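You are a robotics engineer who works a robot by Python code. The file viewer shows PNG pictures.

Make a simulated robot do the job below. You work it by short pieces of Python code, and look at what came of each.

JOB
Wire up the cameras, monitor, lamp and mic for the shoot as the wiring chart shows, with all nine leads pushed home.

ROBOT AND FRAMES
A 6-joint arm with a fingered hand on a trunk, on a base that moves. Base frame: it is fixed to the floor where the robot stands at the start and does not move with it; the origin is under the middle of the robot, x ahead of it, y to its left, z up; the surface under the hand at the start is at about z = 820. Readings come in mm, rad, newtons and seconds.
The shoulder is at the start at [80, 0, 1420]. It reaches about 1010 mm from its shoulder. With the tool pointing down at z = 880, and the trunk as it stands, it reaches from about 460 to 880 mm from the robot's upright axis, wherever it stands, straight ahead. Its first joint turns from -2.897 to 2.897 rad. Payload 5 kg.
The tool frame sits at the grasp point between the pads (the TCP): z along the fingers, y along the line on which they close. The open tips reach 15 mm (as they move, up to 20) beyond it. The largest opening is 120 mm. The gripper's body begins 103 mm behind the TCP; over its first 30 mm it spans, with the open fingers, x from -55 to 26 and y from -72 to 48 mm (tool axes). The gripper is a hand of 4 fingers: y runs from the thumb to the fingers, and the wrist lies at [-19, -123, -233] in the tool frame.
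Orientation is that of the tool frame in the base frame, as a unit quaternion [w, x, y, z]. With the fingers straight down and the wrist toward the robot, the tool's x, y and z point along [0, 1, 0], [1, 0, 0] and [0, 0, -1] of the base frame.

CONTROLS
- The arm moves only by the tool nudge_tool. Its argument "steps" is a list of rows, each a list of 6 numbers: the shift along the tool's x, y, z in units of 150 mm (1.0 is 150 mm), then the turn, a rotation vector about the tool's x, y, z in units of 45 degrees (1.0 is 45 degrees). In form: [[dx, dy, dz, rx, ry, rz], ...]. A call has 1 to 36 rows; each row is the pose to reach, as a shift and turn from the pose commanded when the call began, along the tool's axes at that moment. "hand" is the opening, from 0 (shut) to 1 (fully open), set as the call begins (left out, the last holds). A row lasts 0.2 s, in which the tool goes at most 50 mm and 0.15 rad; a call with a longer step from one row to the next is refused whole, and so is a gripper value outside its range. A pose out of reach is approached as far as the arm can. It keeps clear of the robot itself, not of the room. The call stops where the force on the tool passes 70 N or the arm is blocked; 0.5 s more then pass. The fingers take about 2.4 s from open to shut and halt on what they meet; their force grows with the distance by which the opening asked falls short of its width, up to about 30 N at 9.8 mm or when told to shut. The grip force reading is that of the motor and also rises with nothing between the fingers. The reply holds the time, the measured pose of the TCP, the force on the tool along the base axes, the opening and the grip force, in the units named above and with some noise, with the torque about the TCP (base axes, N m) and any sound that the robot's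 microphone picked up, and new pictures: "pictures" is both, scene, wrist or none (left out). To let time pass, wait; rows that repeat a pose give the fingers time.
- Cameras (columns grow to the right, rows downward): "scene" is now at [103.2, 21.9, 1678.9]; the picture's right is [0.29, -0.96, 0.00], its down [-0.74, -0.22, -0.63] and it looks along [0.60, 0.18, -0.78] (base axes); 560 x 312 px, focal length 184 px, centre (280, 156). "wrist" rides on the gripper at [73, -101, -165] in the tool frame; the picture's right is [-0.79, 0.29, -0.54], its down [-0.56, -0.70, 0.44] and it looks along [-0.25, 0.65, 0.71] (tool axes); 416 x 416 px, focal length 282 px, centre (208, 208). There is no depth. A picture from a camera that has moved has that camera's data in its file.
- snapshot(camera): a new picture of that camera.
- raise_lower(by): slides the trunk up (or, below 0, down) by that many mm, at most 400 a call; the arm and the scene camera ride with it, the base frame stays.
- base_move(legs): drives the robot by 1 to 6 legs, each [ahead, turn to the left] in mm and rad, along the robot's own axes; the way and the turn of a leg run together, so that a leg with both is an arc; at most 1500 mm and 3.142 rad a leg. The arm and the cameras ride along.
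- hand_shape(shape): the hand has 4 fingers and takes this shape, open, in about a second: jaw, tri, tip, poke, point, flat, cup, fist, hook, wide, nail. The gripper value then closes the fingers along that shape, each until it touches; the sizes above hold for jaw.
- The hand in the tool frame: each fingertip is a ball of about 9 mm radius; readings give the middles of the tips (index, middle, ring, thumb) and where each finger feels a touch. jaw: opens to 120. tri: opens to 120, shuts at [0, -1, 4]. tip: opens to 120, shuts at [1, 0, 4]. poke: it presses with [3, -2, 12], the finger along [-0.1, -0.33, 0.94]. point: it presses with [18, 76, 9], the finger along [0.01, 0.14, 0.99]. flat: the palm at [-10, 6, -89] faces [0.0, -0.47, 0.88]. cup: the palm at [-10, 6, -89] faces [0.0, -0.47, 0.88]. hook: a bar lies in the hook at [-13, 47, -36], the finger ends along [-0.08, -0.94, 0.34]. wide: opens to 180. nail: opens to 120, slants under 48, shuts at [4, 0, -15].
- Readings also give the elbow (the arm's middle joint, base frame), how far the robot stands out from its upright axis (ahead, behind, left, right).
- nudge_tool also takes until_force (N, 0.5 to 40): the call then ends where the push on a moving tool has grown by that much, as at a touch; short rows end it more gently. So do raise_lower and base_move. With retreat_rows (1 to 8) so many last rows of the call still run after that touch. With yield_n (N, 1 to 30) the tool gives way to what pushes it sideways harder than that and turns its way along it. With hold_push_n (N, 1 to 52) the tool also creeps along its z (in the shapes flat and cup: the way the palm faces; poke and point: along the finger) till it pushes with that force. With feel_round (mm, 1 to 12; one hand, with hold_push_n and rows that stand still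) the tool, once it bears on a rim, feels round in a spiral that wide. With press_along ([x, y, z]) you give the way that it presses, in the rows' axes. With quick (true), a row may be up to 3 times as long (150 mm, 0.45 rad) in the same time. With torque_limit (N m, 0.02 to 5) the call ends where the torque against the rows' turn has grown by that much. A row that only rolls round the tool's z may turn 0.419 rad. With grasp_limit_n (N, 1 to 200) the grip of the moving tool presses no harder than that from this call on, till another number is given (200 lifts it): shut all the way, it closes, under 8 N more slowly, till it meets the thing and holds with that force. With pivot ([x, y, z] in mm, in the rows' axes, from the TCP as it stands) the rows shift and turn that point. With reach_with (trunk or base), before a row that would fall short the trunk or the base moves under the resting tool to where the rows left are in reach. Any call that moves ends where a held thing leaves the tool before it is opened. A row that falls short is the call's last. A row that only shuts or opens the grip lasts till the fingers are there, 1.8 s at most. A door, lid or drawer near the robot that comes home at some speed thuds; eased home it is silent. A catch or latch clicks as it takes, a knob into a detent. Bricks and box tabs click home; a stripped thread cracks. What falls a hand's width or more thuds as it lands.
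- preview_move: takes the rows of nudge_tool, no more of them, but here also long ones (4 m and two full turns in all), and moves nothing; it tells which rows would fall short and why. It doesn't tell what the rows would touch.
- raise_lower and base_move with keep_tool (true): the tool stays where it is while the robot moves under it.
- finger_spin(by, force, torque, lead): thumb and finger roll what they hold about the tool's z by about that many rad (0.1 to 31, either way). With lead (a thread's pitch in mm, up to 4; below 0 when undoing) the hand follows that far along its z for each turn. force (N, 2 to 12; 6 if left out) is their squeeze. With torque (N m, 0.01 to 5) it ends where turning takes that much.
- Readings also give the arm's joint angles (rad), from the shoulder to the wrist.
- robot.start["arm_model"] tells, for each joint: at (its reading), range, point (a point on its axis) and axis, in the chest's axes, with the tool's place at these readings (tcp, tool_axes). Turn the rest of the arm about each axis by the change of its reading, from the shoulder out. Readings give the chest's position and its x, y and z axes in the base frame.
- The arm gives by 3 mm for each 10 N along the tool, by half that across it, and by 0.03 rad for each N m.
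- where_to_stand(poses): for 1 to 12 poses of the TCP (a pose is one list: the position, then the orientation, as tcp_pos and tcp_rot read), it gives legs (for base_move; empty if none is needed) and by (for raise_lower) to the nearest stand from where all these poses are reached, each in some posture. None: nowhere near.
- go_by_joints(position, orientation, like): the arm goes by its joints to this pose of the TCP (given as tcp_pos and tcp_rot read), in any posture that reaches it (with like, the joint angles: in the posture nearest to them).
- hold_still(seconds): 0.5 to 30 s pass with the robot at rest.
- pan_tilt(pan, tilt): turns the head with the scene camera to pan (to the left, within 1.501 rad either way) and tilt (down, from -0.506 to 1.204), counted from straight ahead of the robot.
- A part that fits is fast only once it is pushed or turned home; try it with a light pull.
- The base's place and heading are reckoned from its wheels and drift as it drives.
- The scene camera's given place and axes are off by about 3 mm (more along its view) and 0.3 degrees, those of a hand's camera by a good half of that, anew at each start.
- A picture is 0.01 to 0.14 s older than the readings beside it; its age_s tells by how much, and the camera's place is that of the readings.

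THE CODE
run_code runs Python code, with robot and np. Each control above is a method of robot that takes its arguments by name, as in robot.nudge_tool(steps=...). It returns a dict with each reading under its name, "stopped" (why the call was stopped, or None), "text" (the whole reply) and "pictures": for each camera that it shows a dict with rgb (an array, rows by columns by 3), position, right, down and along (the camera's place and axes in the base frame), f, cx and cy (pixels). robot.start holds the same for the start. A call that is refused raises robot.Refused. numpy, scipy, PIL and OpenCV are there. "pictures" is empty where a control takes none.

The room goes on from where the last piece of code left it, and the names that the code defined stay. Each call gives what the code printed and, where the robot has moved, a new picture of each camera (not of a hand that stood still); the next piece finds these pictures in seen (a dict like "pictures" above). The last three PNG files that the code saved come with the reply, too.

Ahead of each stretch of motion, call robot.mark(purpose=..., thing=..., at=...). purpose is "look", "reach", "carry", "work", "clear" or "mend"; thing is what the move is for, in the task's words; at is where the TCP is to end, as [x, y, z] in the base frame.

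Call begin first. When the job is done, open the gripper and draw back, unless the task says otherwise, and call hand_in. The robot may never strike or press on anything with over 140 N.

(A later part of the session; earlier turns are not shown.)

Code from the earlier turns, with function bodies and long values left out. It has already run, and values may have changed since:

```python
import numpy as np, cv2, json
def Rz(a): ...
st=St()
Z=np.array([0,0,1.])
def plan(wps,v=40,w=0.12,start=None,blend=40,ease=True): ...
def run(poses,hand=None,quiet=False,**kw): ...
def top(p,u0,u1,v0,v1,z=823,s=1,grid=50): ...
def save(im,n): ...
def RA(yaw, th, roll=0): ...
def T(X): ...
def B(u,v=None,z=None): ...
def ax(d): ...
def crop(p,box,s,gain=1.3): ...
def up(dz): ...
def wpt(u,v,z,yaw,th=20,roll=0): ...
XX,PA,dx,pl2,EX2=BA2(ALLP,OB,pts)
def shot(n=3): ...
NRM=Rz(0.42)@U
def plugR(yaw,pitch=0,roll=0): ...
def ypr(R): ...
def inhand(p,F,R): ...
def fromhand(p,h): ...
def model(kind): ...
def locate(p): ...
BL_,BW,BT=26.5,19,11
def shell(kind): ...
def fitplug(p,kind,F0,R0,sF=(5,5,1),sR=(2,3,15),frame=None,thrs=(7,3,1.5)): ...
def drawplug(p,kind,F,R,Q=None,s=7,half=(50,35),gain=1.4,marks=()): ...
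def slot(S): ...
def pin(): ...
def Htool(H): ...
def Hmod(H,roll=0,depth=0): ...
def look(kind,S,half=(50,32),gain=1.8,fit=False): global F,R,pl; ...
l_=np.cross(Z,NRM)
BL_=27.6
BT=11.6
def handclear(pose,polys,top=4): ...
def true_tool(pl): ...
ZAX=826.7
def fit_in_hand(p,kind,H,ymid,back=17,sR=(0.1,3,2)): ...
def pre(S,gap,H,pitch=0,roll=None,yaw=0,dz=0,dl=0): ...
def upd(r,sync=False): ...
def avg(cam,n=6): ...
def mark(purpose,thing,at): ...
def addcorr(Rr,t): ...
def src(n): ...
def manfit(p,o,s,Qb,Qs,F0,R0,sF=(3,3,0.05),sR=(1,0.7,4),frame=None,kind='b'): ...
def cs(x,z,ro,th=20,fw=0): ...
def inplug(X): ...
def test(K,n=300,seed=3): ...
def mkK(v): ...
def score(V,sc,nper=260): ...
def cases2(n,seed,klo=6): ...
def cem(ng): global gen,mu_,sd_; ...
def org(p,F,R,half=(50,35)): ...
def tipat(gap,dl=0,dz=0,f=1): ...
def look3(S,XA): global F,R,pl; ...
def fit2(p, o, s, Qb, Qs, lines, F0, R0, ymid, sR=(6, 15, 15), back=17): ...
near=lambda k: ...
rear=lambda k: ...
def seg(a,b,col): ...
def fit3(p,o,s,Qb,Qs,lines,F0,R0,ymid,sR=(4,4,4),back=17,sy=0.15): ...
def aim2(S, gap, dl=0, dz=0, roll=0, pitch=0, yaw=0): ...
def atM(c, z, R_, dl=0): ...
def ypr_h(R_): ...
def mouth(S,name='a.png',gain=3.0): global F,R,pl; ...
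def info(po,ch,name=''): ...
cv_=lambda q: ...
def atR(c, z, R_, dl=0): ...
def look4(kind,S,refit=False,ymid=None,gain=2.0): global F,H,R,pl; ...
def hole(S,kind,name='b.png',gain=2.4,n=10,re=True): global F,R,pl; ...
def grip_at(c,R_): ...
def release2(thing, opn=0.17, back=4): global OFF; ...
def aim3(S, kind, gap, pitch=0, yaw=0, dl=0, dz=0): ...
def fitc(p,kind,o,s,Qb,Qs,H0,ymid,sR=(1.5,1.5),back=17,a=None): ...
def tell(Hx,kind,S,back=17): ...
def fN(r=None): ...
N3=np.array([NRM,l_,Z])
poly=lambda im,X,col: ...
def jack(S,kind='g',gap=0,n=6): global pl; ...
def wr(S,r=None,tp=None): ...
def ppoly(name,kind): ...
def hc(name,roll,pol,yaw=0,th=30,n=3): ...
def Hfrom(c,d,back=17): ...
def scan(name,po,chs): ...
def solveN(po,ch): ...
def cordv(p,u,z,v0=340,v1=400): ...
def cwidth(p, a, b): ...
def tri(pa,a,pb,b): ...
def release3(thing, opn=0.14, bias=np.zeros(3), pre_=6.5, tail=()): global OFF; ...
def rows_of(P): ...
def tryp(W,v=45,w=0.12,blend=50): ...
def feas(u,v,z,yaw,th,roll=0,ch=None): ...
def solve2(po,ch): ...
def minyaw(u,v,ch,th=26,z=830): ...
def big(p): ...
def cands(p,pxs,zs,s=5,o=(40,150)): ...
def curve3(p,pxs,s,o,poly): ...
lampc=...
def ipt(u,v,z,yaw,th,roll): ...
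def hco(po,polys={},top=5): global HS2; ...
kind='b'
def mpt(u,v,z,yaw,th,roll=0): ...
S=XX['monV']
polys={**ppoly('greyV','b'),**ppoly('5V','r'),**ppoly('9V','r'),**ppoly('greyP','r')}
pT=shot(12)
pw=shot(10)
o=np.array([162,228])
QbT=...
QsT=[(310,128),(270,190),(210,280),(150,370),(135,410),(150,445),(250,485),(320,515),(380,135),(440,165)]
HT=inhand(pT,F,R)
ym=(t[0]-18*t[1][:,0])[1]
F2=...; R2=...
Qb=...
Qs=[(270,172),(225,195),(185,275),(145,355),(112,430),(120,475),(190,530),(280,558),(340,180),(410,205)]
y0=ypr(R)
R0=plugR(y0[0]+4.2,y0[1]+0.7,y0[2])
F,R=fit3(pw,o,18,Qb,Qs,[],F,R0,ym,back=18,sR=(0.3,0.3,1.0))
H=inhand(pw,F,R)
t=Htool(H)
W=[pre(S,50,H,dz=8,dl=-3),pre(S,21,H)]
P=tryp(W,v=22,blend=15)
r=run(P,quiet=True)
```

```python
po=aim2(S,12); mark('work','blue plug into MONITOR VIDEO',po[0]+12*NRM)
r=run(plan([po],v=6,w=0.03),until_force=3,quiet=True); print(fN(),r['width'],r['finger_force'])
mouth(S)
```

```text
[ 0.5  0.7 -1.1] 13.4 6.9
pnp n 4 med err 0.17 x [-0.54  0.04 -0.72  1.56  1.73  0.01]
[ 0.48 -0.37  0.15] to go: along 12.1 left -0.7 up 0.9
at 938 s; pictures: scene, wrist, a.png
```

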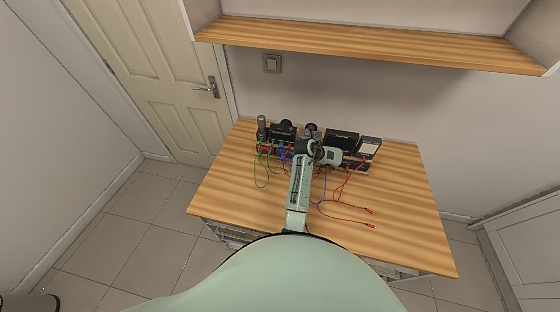

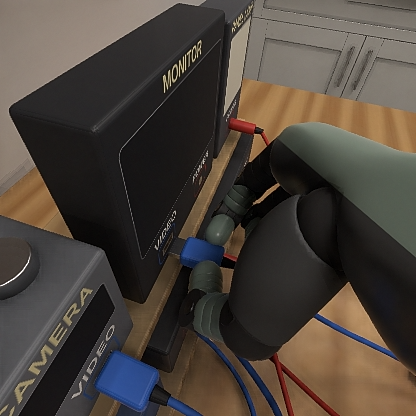

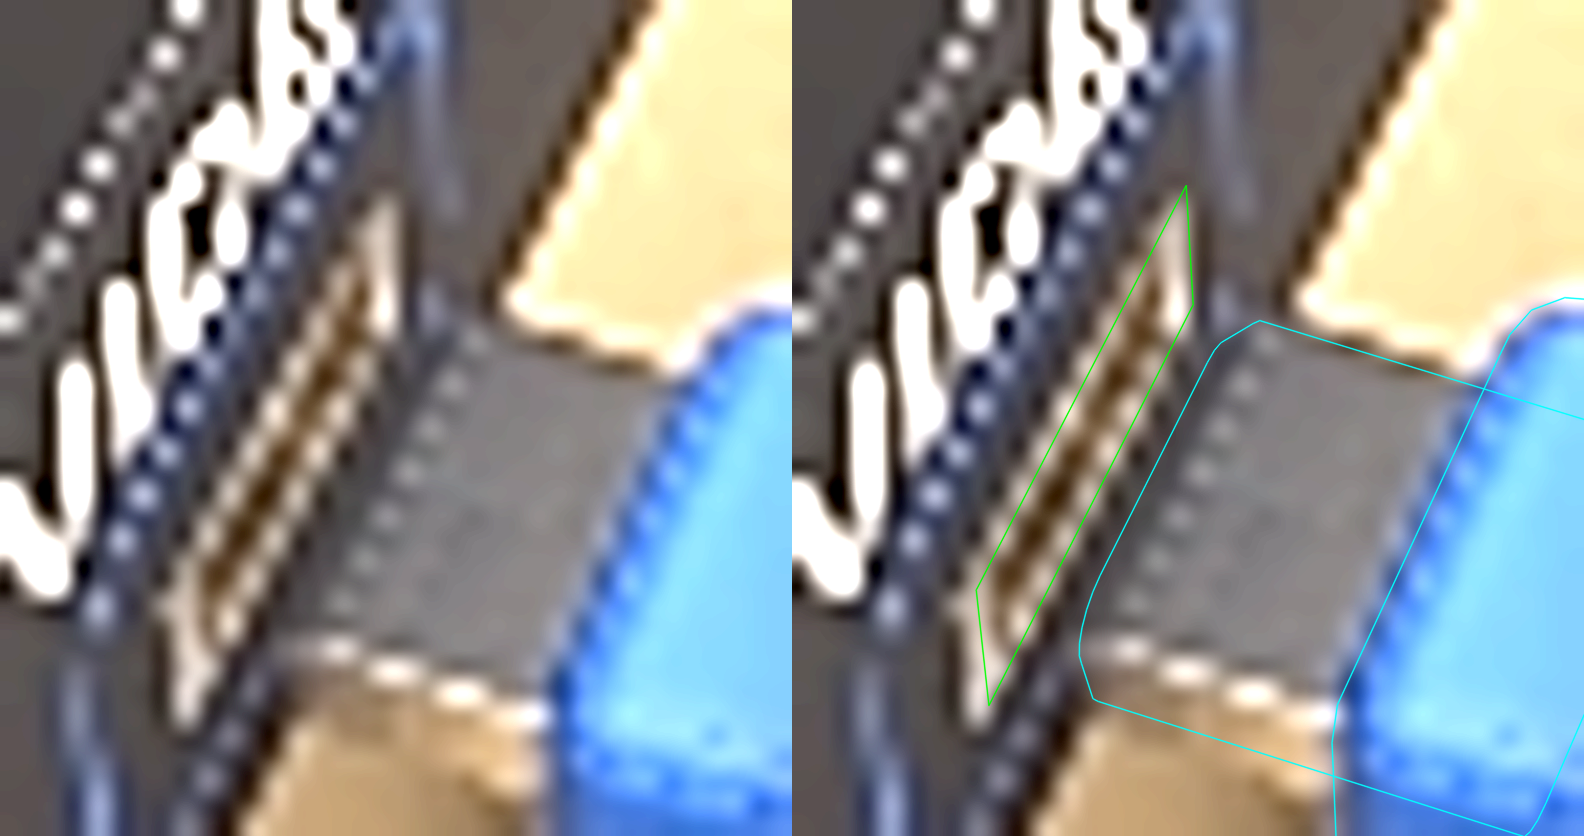

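```python
b0=st.cp-0.6*l_+0.8*Z
r=run([(b0+x*NRM,st.cR) for x in (0.3,1.3,2.3,3.3,4.3,5.3,6.3,7.3)],until_force=3.5,quiet=True); print(fN(),r['width'],r['finger_force'],(st.cp-b0)@NRM)
mouth(S)
```

```text
STOPPED stopped in row 8: the force on the tool changed by as much as was asked; the commanded pose now lies on the row's line, as far along as the tool got
[-0.9 -0.2 -0.4] 13.3 15.7 7.3830706236277654
pnp n 2 med err 0.1 x [-0.42 -0.08 -0.06 -0.25  1.67 -0.66]
[ 0.48 -0.27  0.  ] to go: along 6.4 left 0.5 up -1.0
at 940 s; pictures: scene, wrist, a.png
```

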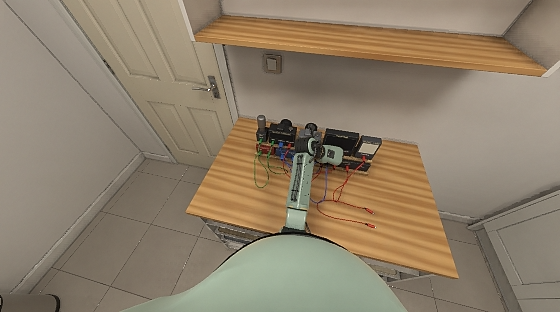

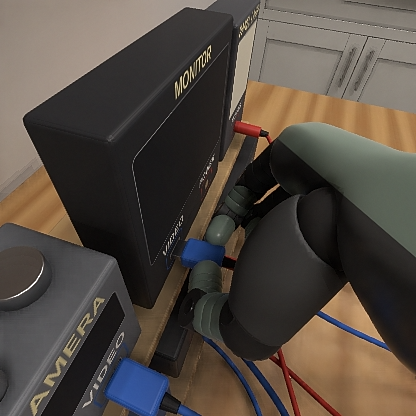

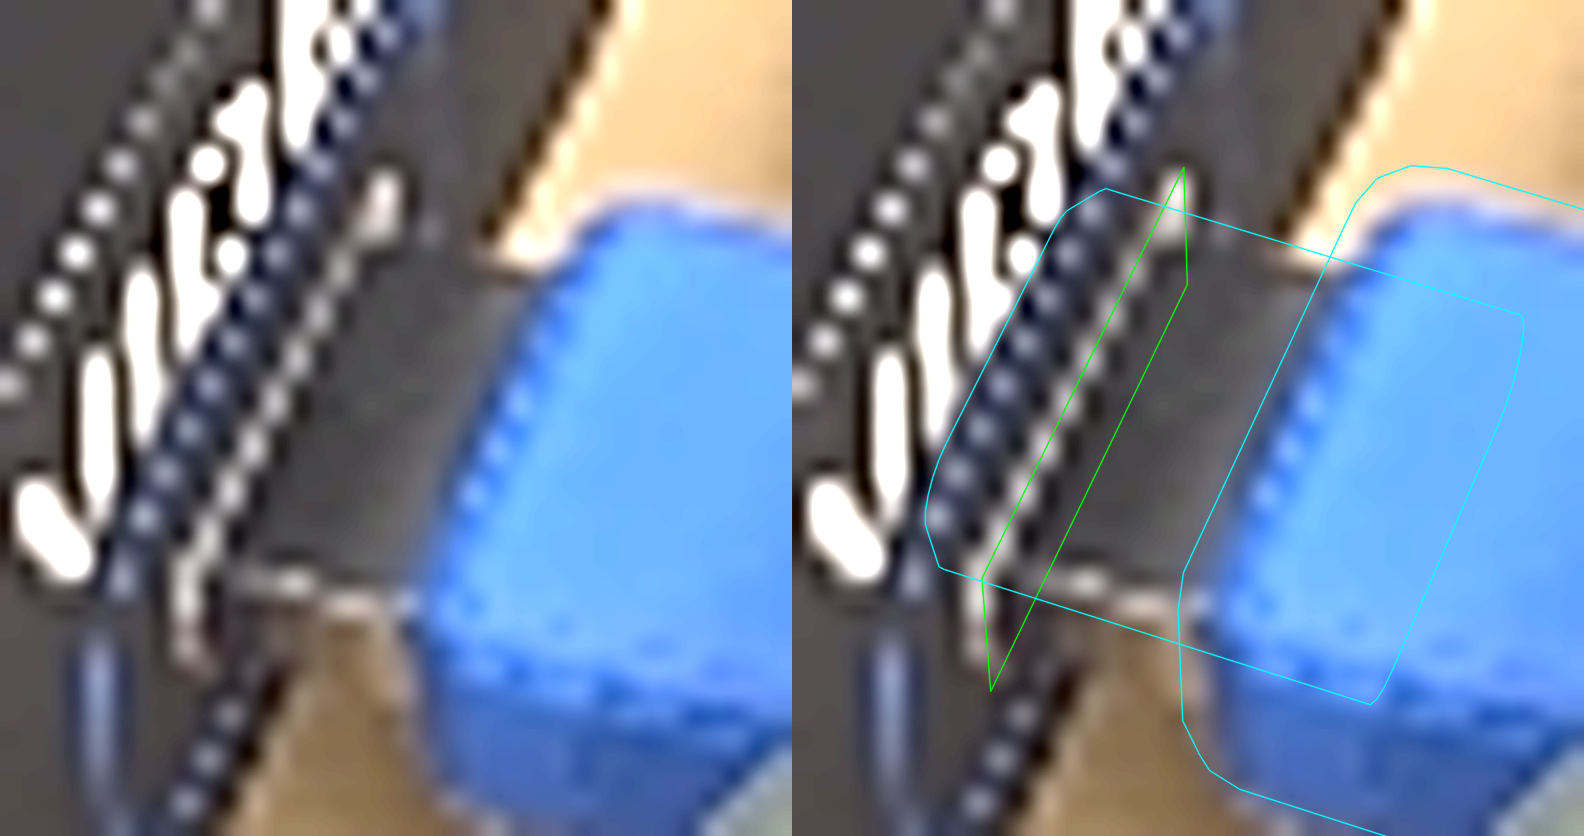

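```python
b0=st.cp+0.4*l_-0.4*Z
r=run([(b0+x*NRM,st.cR) for x in (0.5,1.5,2.5,3.5,4.5,5.5,6.5)],until_force=8,quiet=True); print(fN(),r['width'],r['finger_force'],(st.cp-b0)@NRM,r.get('touch'))
pl=locate(shot(10)); F,R=fromhand(pl,H); print((N3@(S-F)).round(1),ypr(R)); save(drawplug(pl,'b',S-6*NRM,plugR(0.42),None,half=(45,30),gain=2.0,s=14,marks=slot(S)),'a.png')
```

```text
STOPPED stopped in row 7: the force on the tool changed by as much as was asked; the commanded pose now lies on the row's line, as far along as the tool got
[-2.2 -1.2 -0.1] 13.5 15.8 2.299498867188926 [[1.7, 8.2, -10.6], None, None, [1.4, -11.0, -14.2]]
pnp n 3 med err 0.2 x [-0.41 -0.33 -0.09 -1.83  1.45  0.38]
[ 4.6  0.5 -1.6] [ 0.46 -0.17 -0.17]
at 942 s; pictures: scene, wrist, a.png
```

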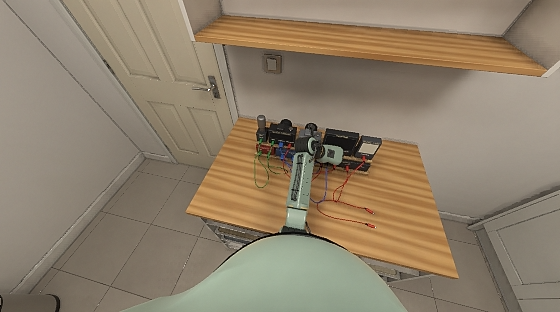

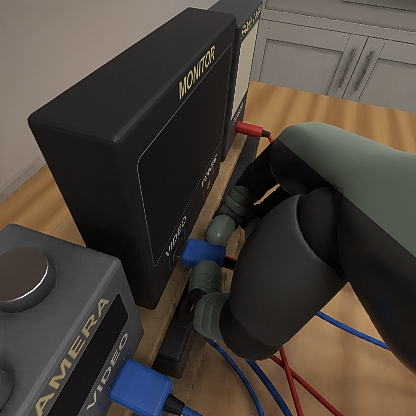

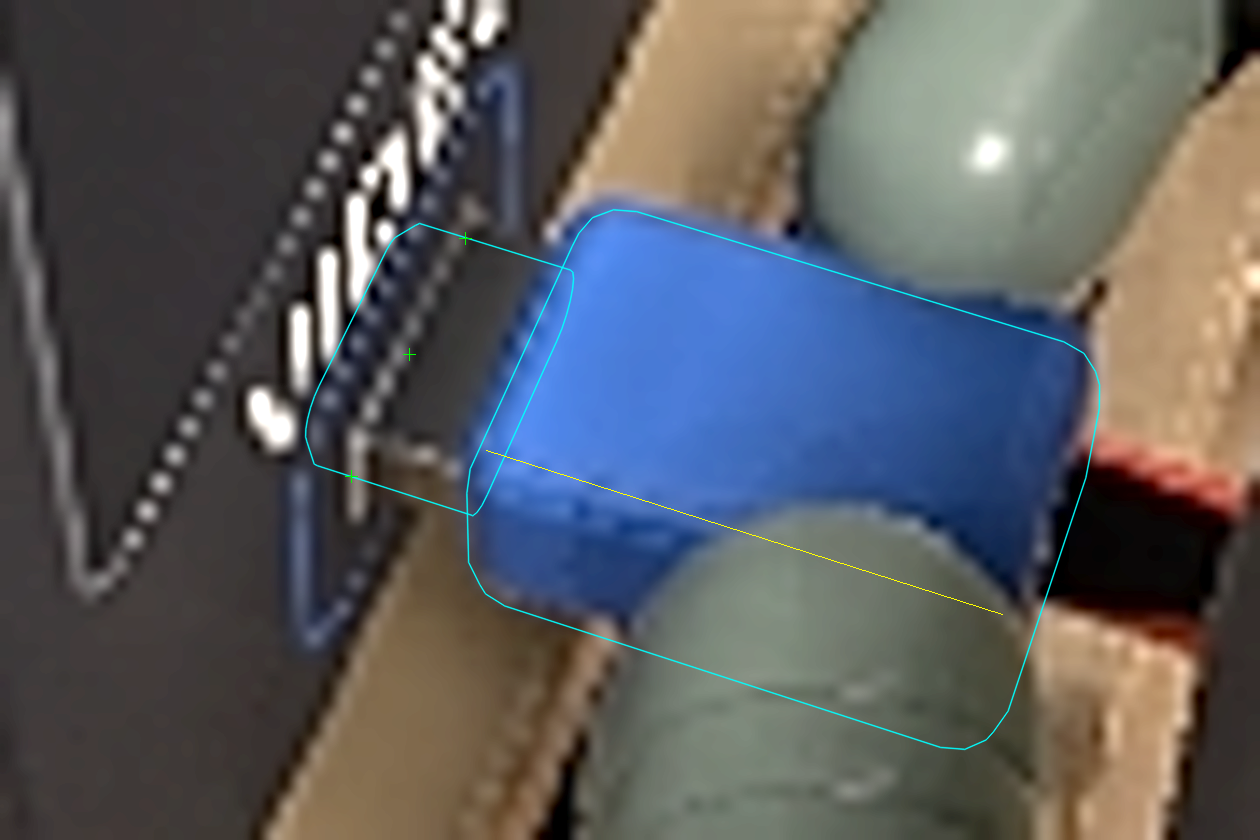

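```python
b1=st.cp.copy(); bias=0.8*l_
r=run([(b1+bias*t,st.cR) for t in np.linspace(0.3,1,8)],hand=0,grasp_limit_n=200,hold_push_n=19,press_along=ax(NRM),quiet=True)
print(fN(),r['width'],r['finger_force'],(N3@(st.p-b1)).round(1)); print([l for l in r['text'].split('\n') if 'heard' in l])
pl=locate(shot(8)); save(drawplug(pl,'b',S,plugR(0.42),None,half=(45,30),gain=2.0,s=14,marks=slot(S)),'a.png'); print(wr(S))
```

```text
[-16.9  -4.1   1. ] 12.8 30.3 [ 4.6 -1.   1. ]
[]
pnp n 5 med err 0.34 x [-0.11  0.   -0.81  3.42  2.32  0.02]
(array([-16.9,  -4.1,   1. ]), array([-57., -27.,  33.]))
at 944 s; pictures: scene, wrist, a.png
```

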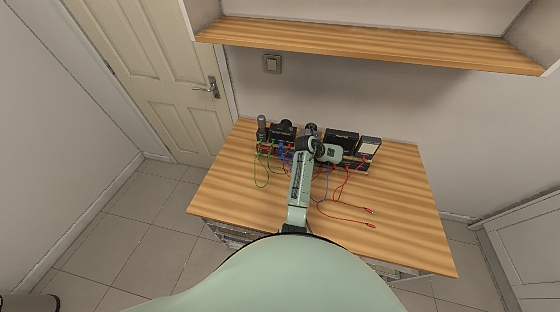

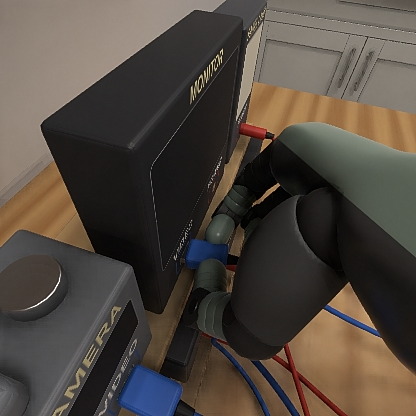

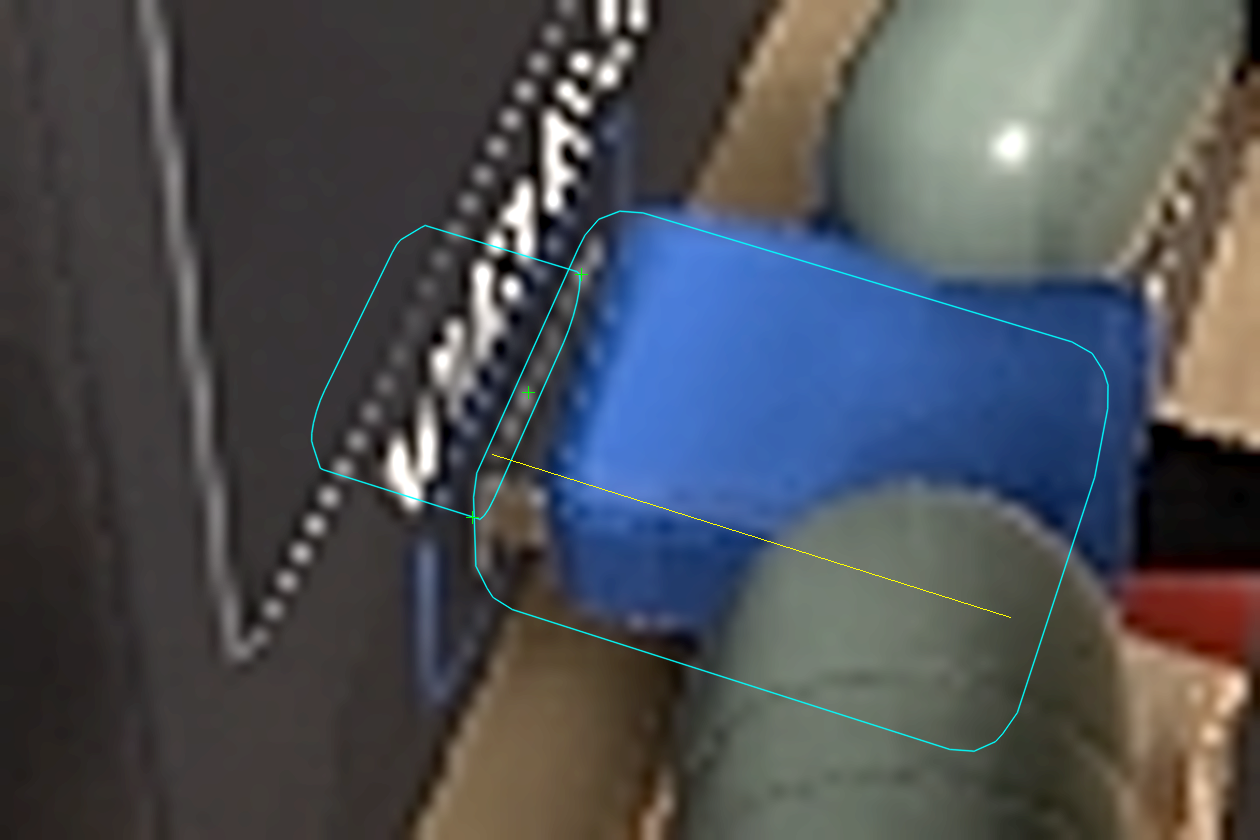

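```python
tp,tR=true_tool(pl); piv=S+(st.cp-tp); b1=st.cp.copy(); R1=st.cR.copy()
P=[(piv+Rz(-7.5*t)@(b1-piv)+0.8*t*l_,Rz(-7.5*t)@R1) for t in (0.15,0.3,0.45,0.6,0.75,0.9,1,1)]
print(handclear((P[-1][0]+3*NRM,P[-1][1]),polys,top=4))
r=run(P,hand=0,hold_push_n=19,press_along=ax(NRM),quiet=True)
print(fN(),r['width'],r['finger_force'],(N3@(st.p-b1)).round(1)); print([l for l in r['text'].split('\n') if 'heard' in l])
pl=locate(shot(8)); save(drawplug(pl,'b',S,plugR(0.42),None,half=(45,30),gain=2.0,s=14,marks=slot(S)),'a.png'); print(wr(S))
```

```text
[(3, 'thk', 'mon'), (7, 'thk', 'grey'), (12, 'thmid', 'grey'), (13, 'dip', 'mon')]
[-17.2  -4.1   0.9] 12.8 30.4 [ 3.7  2.5 -0.4]
['heard: snap']
pnp n 3 med err 0.2 x [-0.25 -0.07 -0.08 -0.31  0.79 -0.48]
(array([-17.2,  -4.1,   0.9]), array([ 23., -85., 129.]))
at 946 s; pictures: scene, wrist, a.png
```

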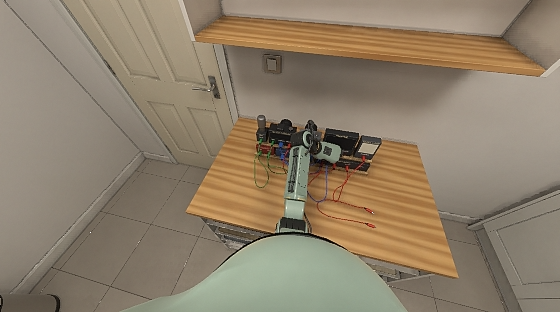

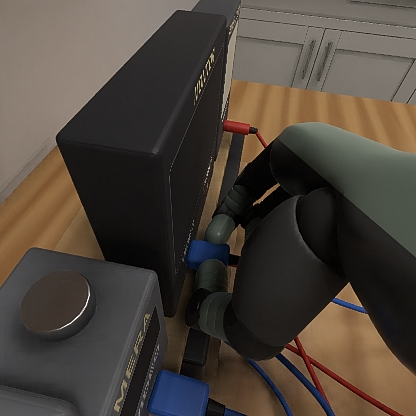

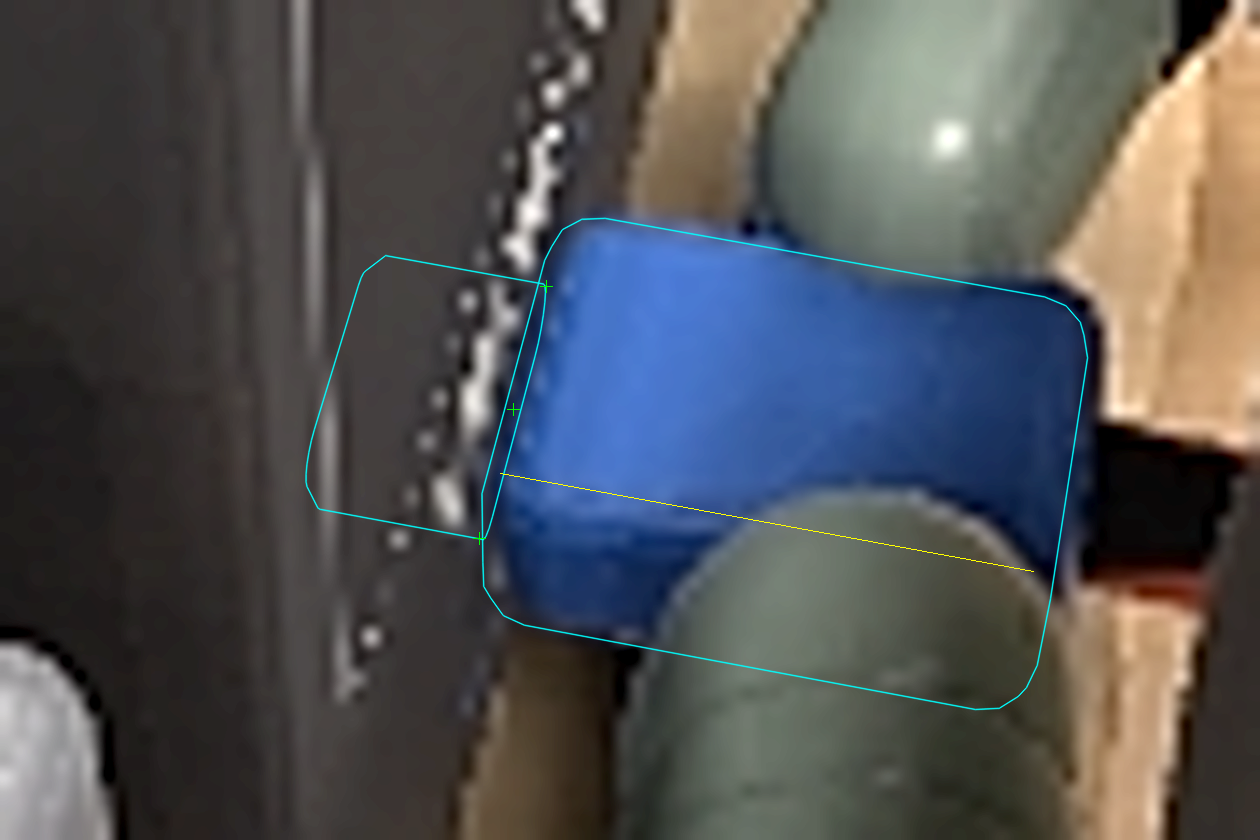

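```python
release3('blue plug in MONITOR VIDEO',opn=0.22,bias=2.0*l_,tail=[-40*NRM+34*Z,-70*NRM+42*Z-8*l_])
SC=avg('scene',6); save(top(SC,520,960,-50,550,s=2.2),'b.png'); pw=locate(shot(6)); save(drawplug(pw,'b',S,plugR(0.42),None,half=(45,30),gain=2.0,s=12),'a.png'); print(pin(),st.q.round(2)); print([l for l in st.r['text'].split('\n') if 'reach' in l])
```

```text
resync [-7.8 -2.3 -0.3] force [0.3, -0.7, 0.0] None
pnp n 9 med err 0.24 x [-0.68  0.73  0.64 -2.3   1.75  0.26]
[826.78 283.87 972.91] [-0.05  0.29  0.    1.87 -0.73 -1.7   1.66]
[]
at 948 s; pictures: scene, wrist, b.png, a.png
```

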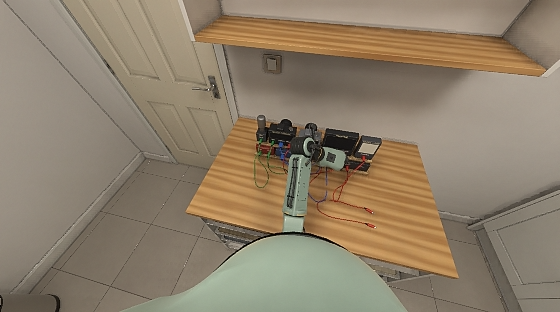

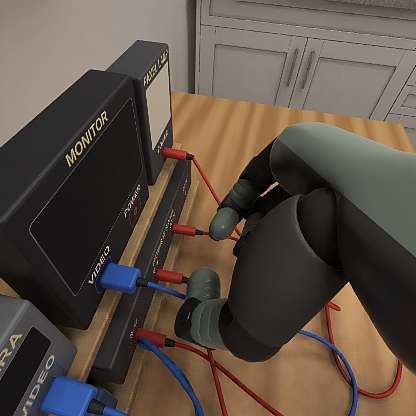

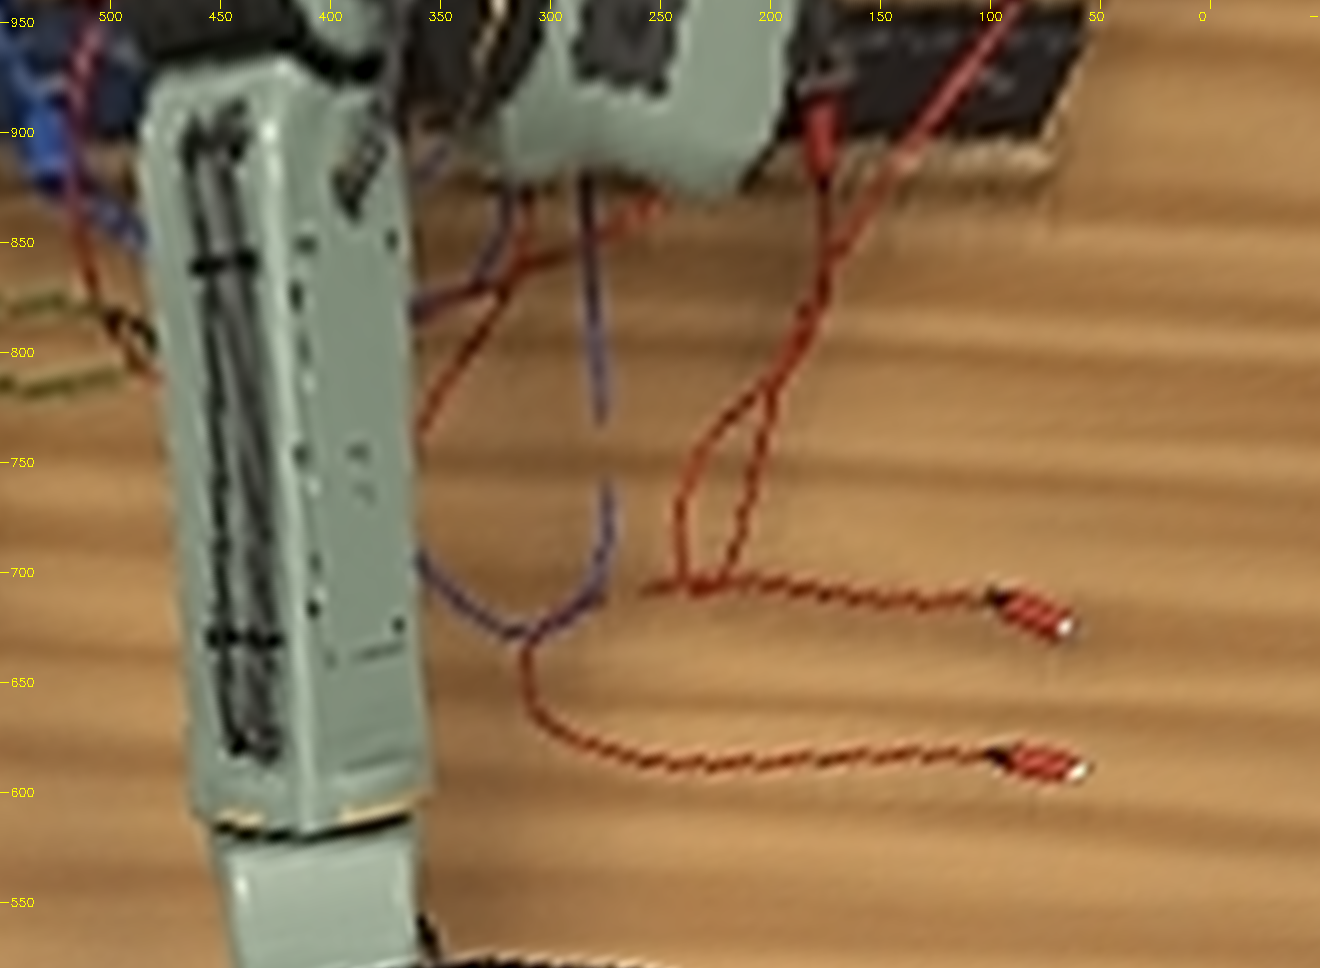

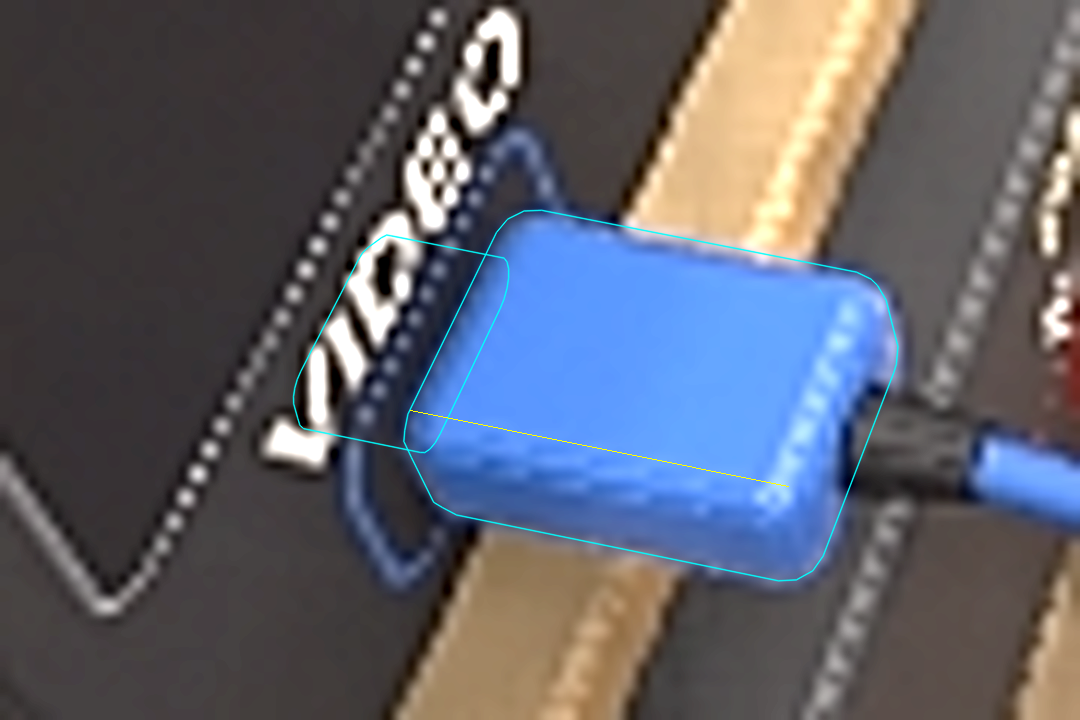

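```python
chs=[(z,up(z-st.chest[0][2])) for z in (1440,1455,1470,1485,1500)]
def scan2(name,po,chs):
    print(name,' '.join('%s:%s'%(k,(lambda q:None if q is None else [float(round(q[i],2)) for i in (3,5,6)])(solve2(po,ch))) for k,ch in chs))
for yaw in (-88,-92,-96,-100):
    for th in (27,):
        scan2('r8 %d %d'%(yaw,th),wpt(612,78,830,yaw,th),chs); scan2('   hover',wpt(612,78,858,yaw+4,th),chs)
scan2('monP',wpt(890,221,926,-5,27,4),chs); scan2('15V',wpt(866,120,859,-5,27,15),chs)
```

```text
r8 -88 27 1440:[1.17, -1.95, 2.79] 1455:[1.11, -1.91, 2.82] 1470:[1.04, -1.87, 2.85] 1485:[0.97, -1.83, 2.88] 1500:[0.9, -1.78, 2.92]
   hover 1440:[1.31, -1.99, 2.66] 1455:[1.26, -1.96, 2.7] 1470:[1.21, -1.92, 2.73] 1485:[1.15, -1.88, 2.76] 1500:[1.09, -1.84, 2.79]
r8 -92 27 1440:[1.12, -1.97, 2.85] 1455:[1.05, -1.93, 2.88] 1470:[0.99, -1.89, 2.91] 1485:[0.91, -1.84, 2.95] 1500:[0.83, -1.79, 2.98]
   hover 1440:None 1455:[1.21, -1.98, 2.76] 1470:[1.16, -1.95, 2.79] 1485:[1.1, -1.91, 2.82] 1500:[1.04, -1.86, 2.86]
r8 -96 27 1440:[1.06, -1.99, 2.91] 1455:[1.0, -1.95, 2.95] 1470:[0.93, -1.9, 2.98] 1485:None 1500:None
   hover 1440:None 1455:[1.16, -2.01, 2.82] 1470:[1.11, -1.97, 2.85] 1485:[1.05, -1.93, 2.89] 1500:[0.98, -1.88, 2.92]
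r8 -100 27 1440:[1.01, -2.01, 2.98] 1455:None 1470:None 1485:None 1500:None
   hover 1440:None 1455:None 1470:[1.06, -1.99, 2.92] 1485:[0.99, -1.94, 2.95] 1500:[0.92, -1.9, 2.98]
monP 1440:[1.41, -1.39, 1.74] 1455:[1.37, -1.35, 1.76] 1470:[1.33, -1.32, 1.78] 1485:[1.28, -1.28, 1.81] 1500:[1.24, -1.24, 1.84]
15V 1440:[1.26, -1.17, 1.57] 1455:[1.21, -1.13, 1.59] 1470:[1.16, -1.09, 1.6] 1485:[1.1, -1.04, 1.62] 1500:[1.04, -0.99, 1.64]
at 948 s; pictures: none, as the robot has not moved
```

```python
W=[wpt(750,255,965,-15,33),wpt(665,165,925,-55,30),wpt(616,88,880,-82,28),wpt(612,78,860,-89,27)]
mark('reach','red plug for MONITOR POWER',W[-1][0])
r=robot.raise_lower(by=float(1467-st.chest[0][2]),keep_tool=True); upd(r,True); print(r['stopped'],pin(),T(st.chest[0]))
P=tryp(W,v=45,w=0.13)
pv=robot.preview_move(steps=rows_of(P))
if pv['text'].startswith('every'):
    r=run(P,hand=0.18,quiet=True); print(pin()); kind='r'
    pw=shot(8); F,R,Q,e=fitplug(pw,'r',B(611,61,ZAX),plugR(-97),sF=(4,4,0.05),sR=(0.1,0.5,6),frame=np.eye(3),thrs=(12,7,3,1.5)); print(T(F),ypr(R),T(F-19*R[:,0]),e)
    save(drawplug(pw,'r',F,R,Q,half=(65,50),gain=1.3,s=7),'a.png')
```

```text
None [828.23 282.73 972.41] [ 172.17  382.4  1466.8 ]
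n 13 worst 0.0 qend [0.39, 0.35, 0.0, 1.17, -0.65, -1.97, 2.8] maxstep 0.12
q5min -1.97 q3 1.17 1.81 q6 2.8
clear [('ring', 'table', 33, 12), ('thk', 'table', 37, 12), ('ringp', 'table', 37, 12), ('dip', 'table', 39, 12)]
every row is in reach
[612.12  78.94 860.55]
[609.79  64.38 826.7 ] [-100.99   -0.17   -0.01] [613.42  83.03 826.76] 0.3630069985493536
at 953 s; pictures: scene, wrist, a.png
```

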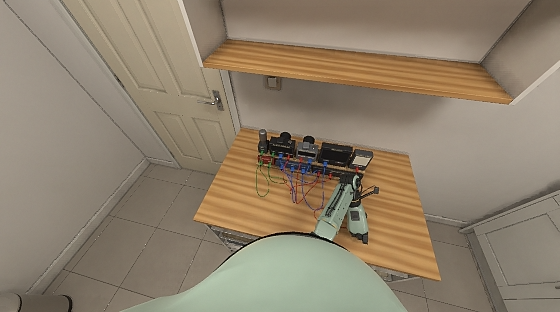

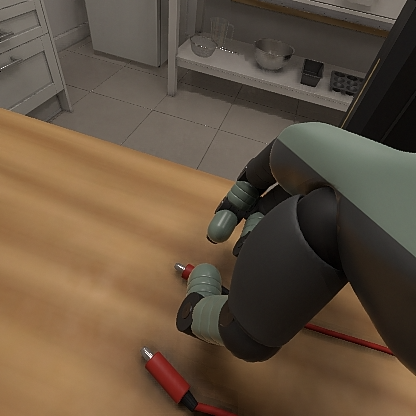

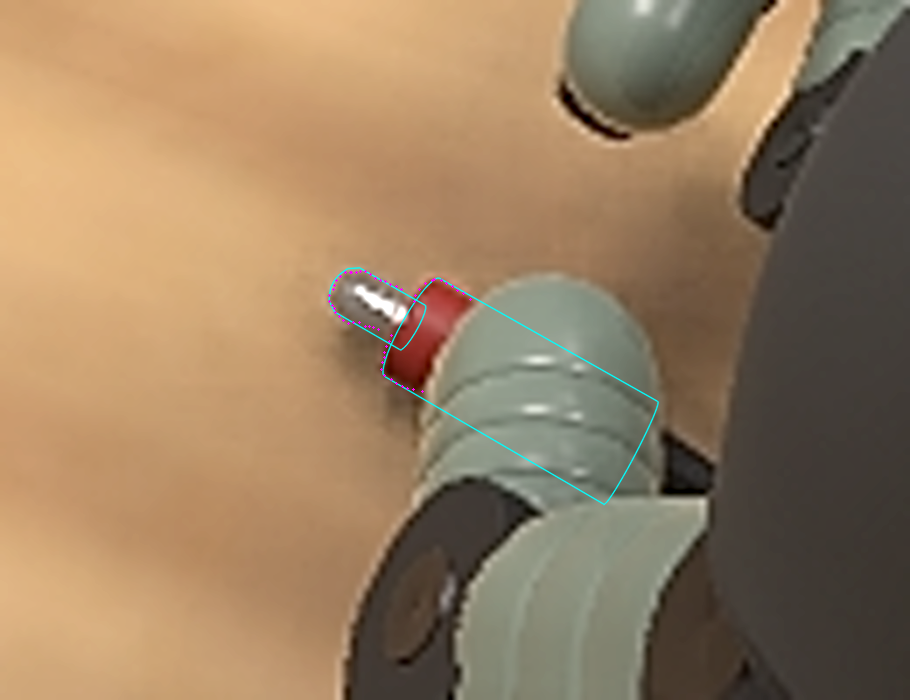

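```python
c=F-19.5*R[:,0]; Rg=RA(-95.5,27)
P=[atR(c,850,RA(-91,27)),atR(c,841,RA(-93.5,27)),atR(c,835,Rg),atR(c,831.5,Rg),atR(c,829,Rg)]
pv=robot.preview_move(steps=rows_of(P)); print(pv['text'].split('\n')[0][:200])
if pv['text'].startswith('every'):
    r=run(P,until_force=3,quiet=True); print(pin(),r['contact_force'])
    r=run([(st.cp,st.cR)]*4,hand=0,grasp_limit_n=5,hold_push_n=3,press_along=ax(-Z),quiet=True); print(pin(),r['width'],r['finger_force'],r.get('touch'),r['fingertips'])
    pT=shot(14); F,R,Q,e=fitplug(pT,'r',F,plugR(-95),sF=(4,4,0.05),sR=(0.1,0.3,6),frame=np.eye(3),thrs=(10,6,3,1.5)); print(T(F),ypr(R),e)
    HT=inhand(pT,F,R); t=Htool(HT); print((t[0]-17*t[1][:,0]).round(1),t[1][:,0].round(3))
    save(drawplug(pT,'r',F,R,Q,half=(45,25),gain=1.3,s=14),'a.png')
```

```text
every row is in reach
STOPPED stopped in row 5: the force on the tool changed by as much as was asked; the commanded pose now lies on the row's line, as far along as the tool got
[611.4   83.28 830.66] [-0.4, -0.1, 2.9]
[611.18  83.45 830.36] 5.7 4.8 [[3.4, 3.2, -12.7], None, None, [1.6, -8.8, -11.9]] [[5.4, 10.5, -14.8], [-11.4, -4.6, -64.2], [-33.0, -7.0, -72.6], [2.4, -14.7, -17.3]]
[609.88  63.96 826.7 ] [-95.02  -0.16  -0.  ] 0.39412432712385703
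[  4.9  -1.2 -10.4] [ 0.89 -0.01  0.45]
at 958 s; pictures: scene, wrist, a.png
```

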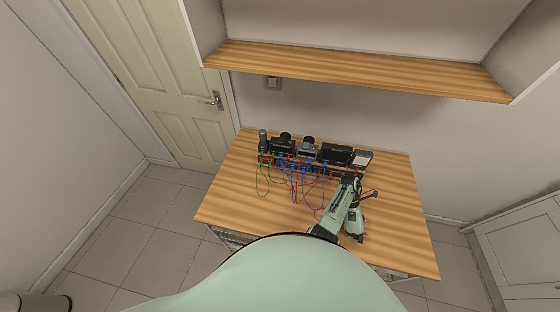

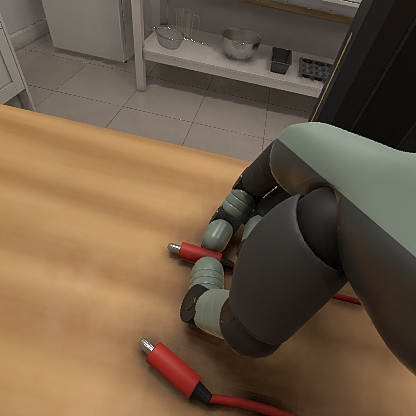

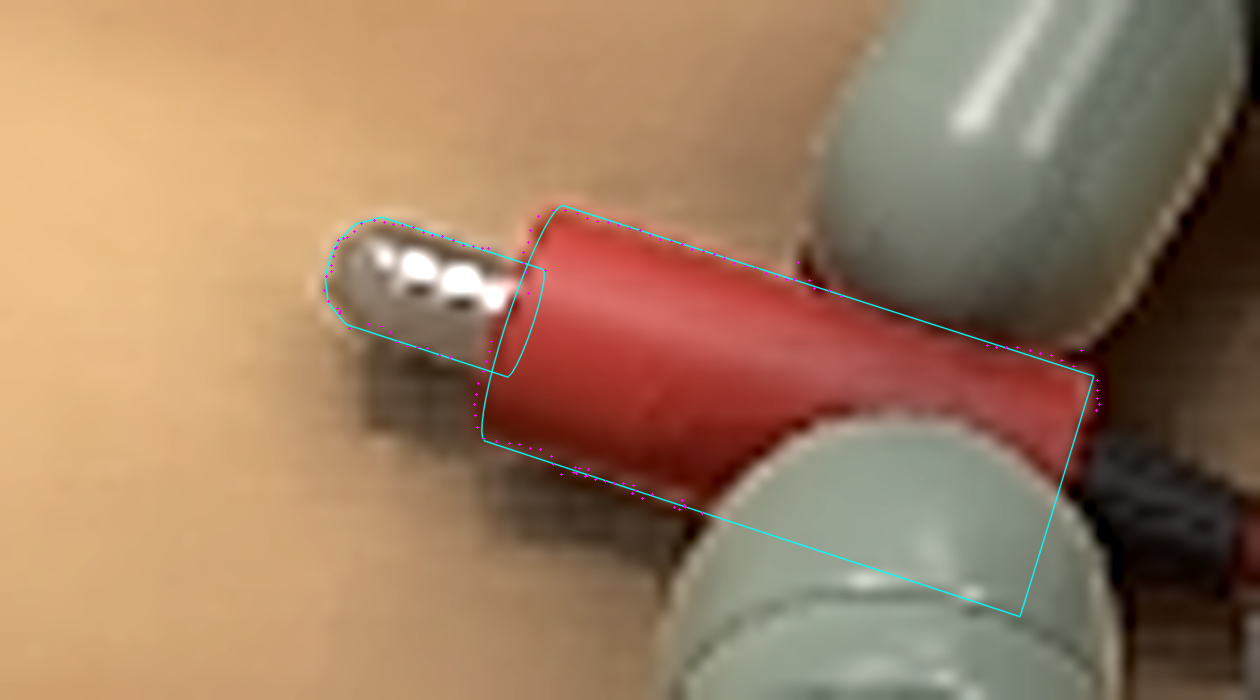

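```python
r_=robot.snapshot(camera='wrist'); print([k for k in r_.keys()]); print(r_['text'][:600]); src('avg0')
```

```text
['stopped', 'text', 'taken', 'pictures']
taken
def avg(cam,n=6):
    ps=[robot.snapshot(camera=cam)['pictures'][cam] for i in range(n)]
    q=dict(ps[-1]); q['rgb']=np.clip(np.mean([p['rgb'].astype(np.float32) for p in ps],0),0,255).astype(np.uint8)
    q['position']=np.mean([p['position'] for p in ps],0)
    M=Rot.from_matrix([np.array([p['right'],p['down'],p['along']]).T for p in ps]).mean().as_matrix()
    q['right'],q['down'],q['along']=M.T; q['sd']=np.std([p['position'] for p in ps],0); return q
at 958 s; pictures: none, as the robot has not moved
```

```python
S=XX['monP']; H=Hmod(HT,0,-0.4); mark('carry','red plug to MONITOR POWER',pre(S,25,H,roll=4)[0])
p0=pin(); P=[wpt(p0[0],p0[1],p0[2]+5,-95,27),wpt(p0[0]+1,p0[1]+1,p0[2]+16,-92,27),wpt(p0[0]+3,p0[1]+3,p0[2]+32,-87,28)]
r=run(P,hand=0,grasp_limit_n=9,quiet=True); print(pin(),r['width'],r['finger_force'],r.get('touch'),r['fingertips'])
pL=shot(12); HL,Q=fit_in_hand(pL,kind,H,-1.35,sR=(0.1,0.7,0.7)); HL,Q=fit_in_hand(pL,kind,HL,-1.35,sR=(0.1,1,1)); F,R=fromhand(pL,HL); save(drawplug(pL,'r',F,R,Q,half=(45,25),gain=1.3,s=14),'a.png')
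polys={**ppoly('monV','b'),**ppoly('lamp','r'),**ppoly('9V','r'),**ppoly('12V','r'),'lampc':(lampc,2)}
for ro in (0,4,8): print(ro,handclear(pre(S,0,HL,roll=ro),polys,top=5))
```

```text
[614.29  85.81 862.58] 4.7 4.0 [[4.2, 3.0, -12.9], None, None, [1.9, -7.4, -14.4]] [[5.6, 9.9, -14.7], [-11.4, -2.6, -66.5], [-33.3, -5.9, -74.5], [2.4, -14.7, -17.3]]
depth by fingers 1.0
in tool [  4.8  -1.4 -10.3] [ 0.87 -0.01  0.49] rms 0.48 114
depth by fingers 0.2
in tool [  4.8  -1.4 -10.4] [ 0.86 -0.01  0.51] rms 0.47 115
0 [(8, 'thk', 'monV'), (14, 'thk', 'mon'), (15, 'dip', 'mon'), (16, 'thk', 'shelfb'), (18, 'dip', 'shelfb')]
4 [(10, 'thk', 'monV'), (14, 'thk', 'mon'), (15, 'dip', 'mon'), (16, 'dip', 'shelfb'), (19, 'thk', 'shelfb')]
8 [(13, 'dip', 'shelfb'), (13, 'thk', 'monV'), (14, 'thk', 'mon'), (15, 'dip', 'mon'), (20, 'dip', 'lamp')]
at 959 s; pictures: scene, wrist, a.png
```

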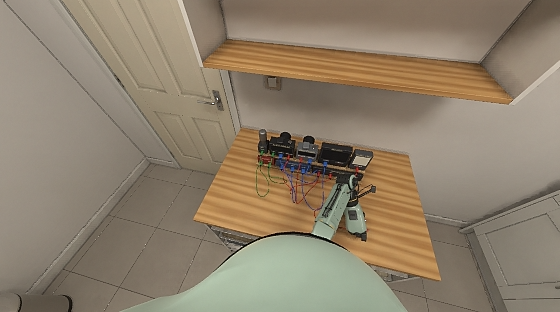

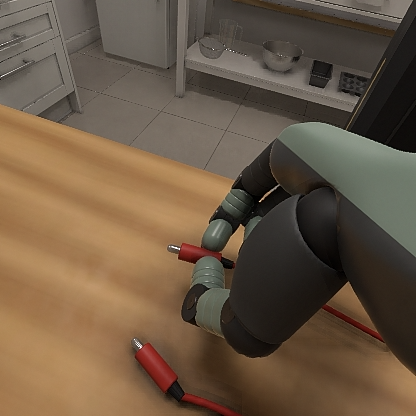

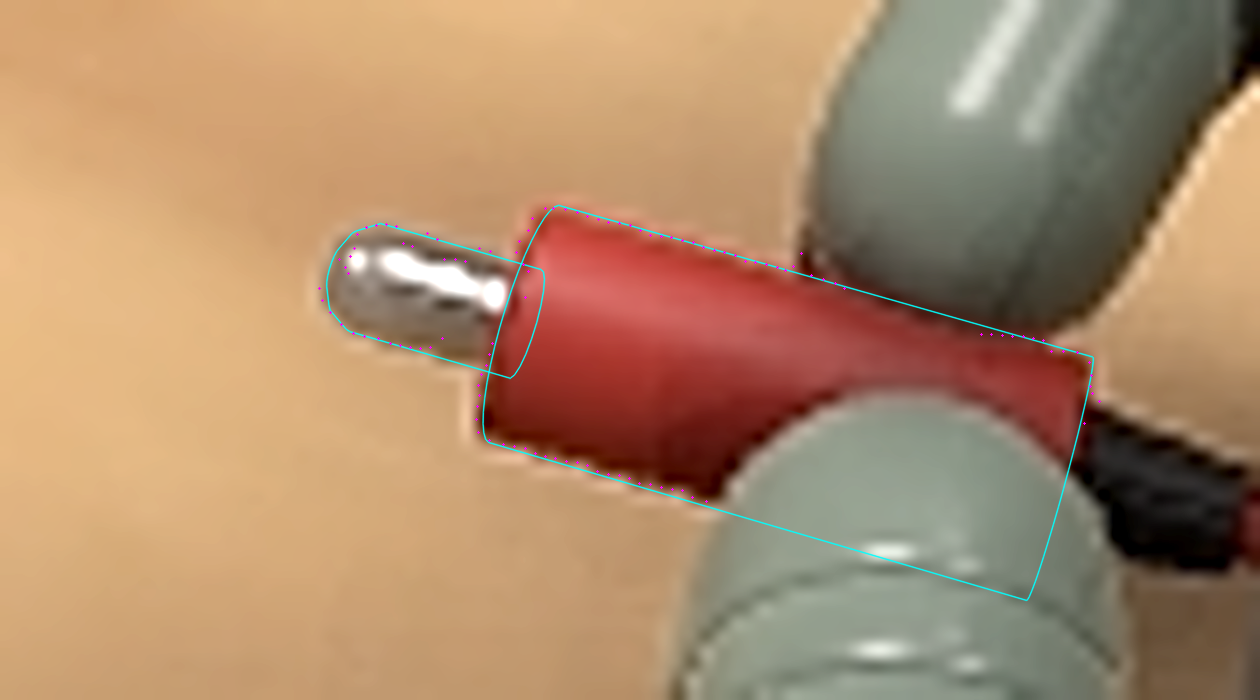

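```python
H=HL; W=[wpt(650,130,915,-62,30,1),wpt(730,195,950,-22,31,3),pre(S,85,H,roll=4,dz=20),pre(S,50,H,roll=4,dz=6)]
P=tryp(W,v=38,w=0.12,blend=40)
pv=robot.preview_move(steps=rows_of(P))
if pv['text'].startswith('every'):
    r=run(P,quiet=True); print(pin(),r['width'],r['finger_force'],r.get('touch'),r['contact_force'])
    pw=locate(shot(12)); F,R=fromhand(pw,H); save(drawplug(pw,'r',F,R,None,half=(45,25),gain=1.8,s=14),'a.png'); SC=avg('scene',6); save(top(SC,520,960,-50,550,s=2.2),'b.png')
```

```text
n 15 worst 0.0 qend [0.14, 0.2, 0.0, 1.6, -0.55, -1.28, 1.66] maxstep 0.11
q5min -1.97 q3 1.26 1.81 q6 2.74
clear [('ring', 'table', 42, 0), ('ringp', 'table', 45, 0), ('thk', 'table', 46, 0), ('dip', 'table', 48, 0)]
every row is in reach
[838.73 218.45 934.36] 3.5 3.5 [[4.7, 2.5, -10.7], None, None, [3.0, -8.5, -12.4]] [0.1, -1.0, -0.6]
pnp n 11 med err 0.12 x [0.12 0.53 0.05 2.94 1.68 3.03]
at 963 s; pictures: scene, wrist, a.png, b.png
```

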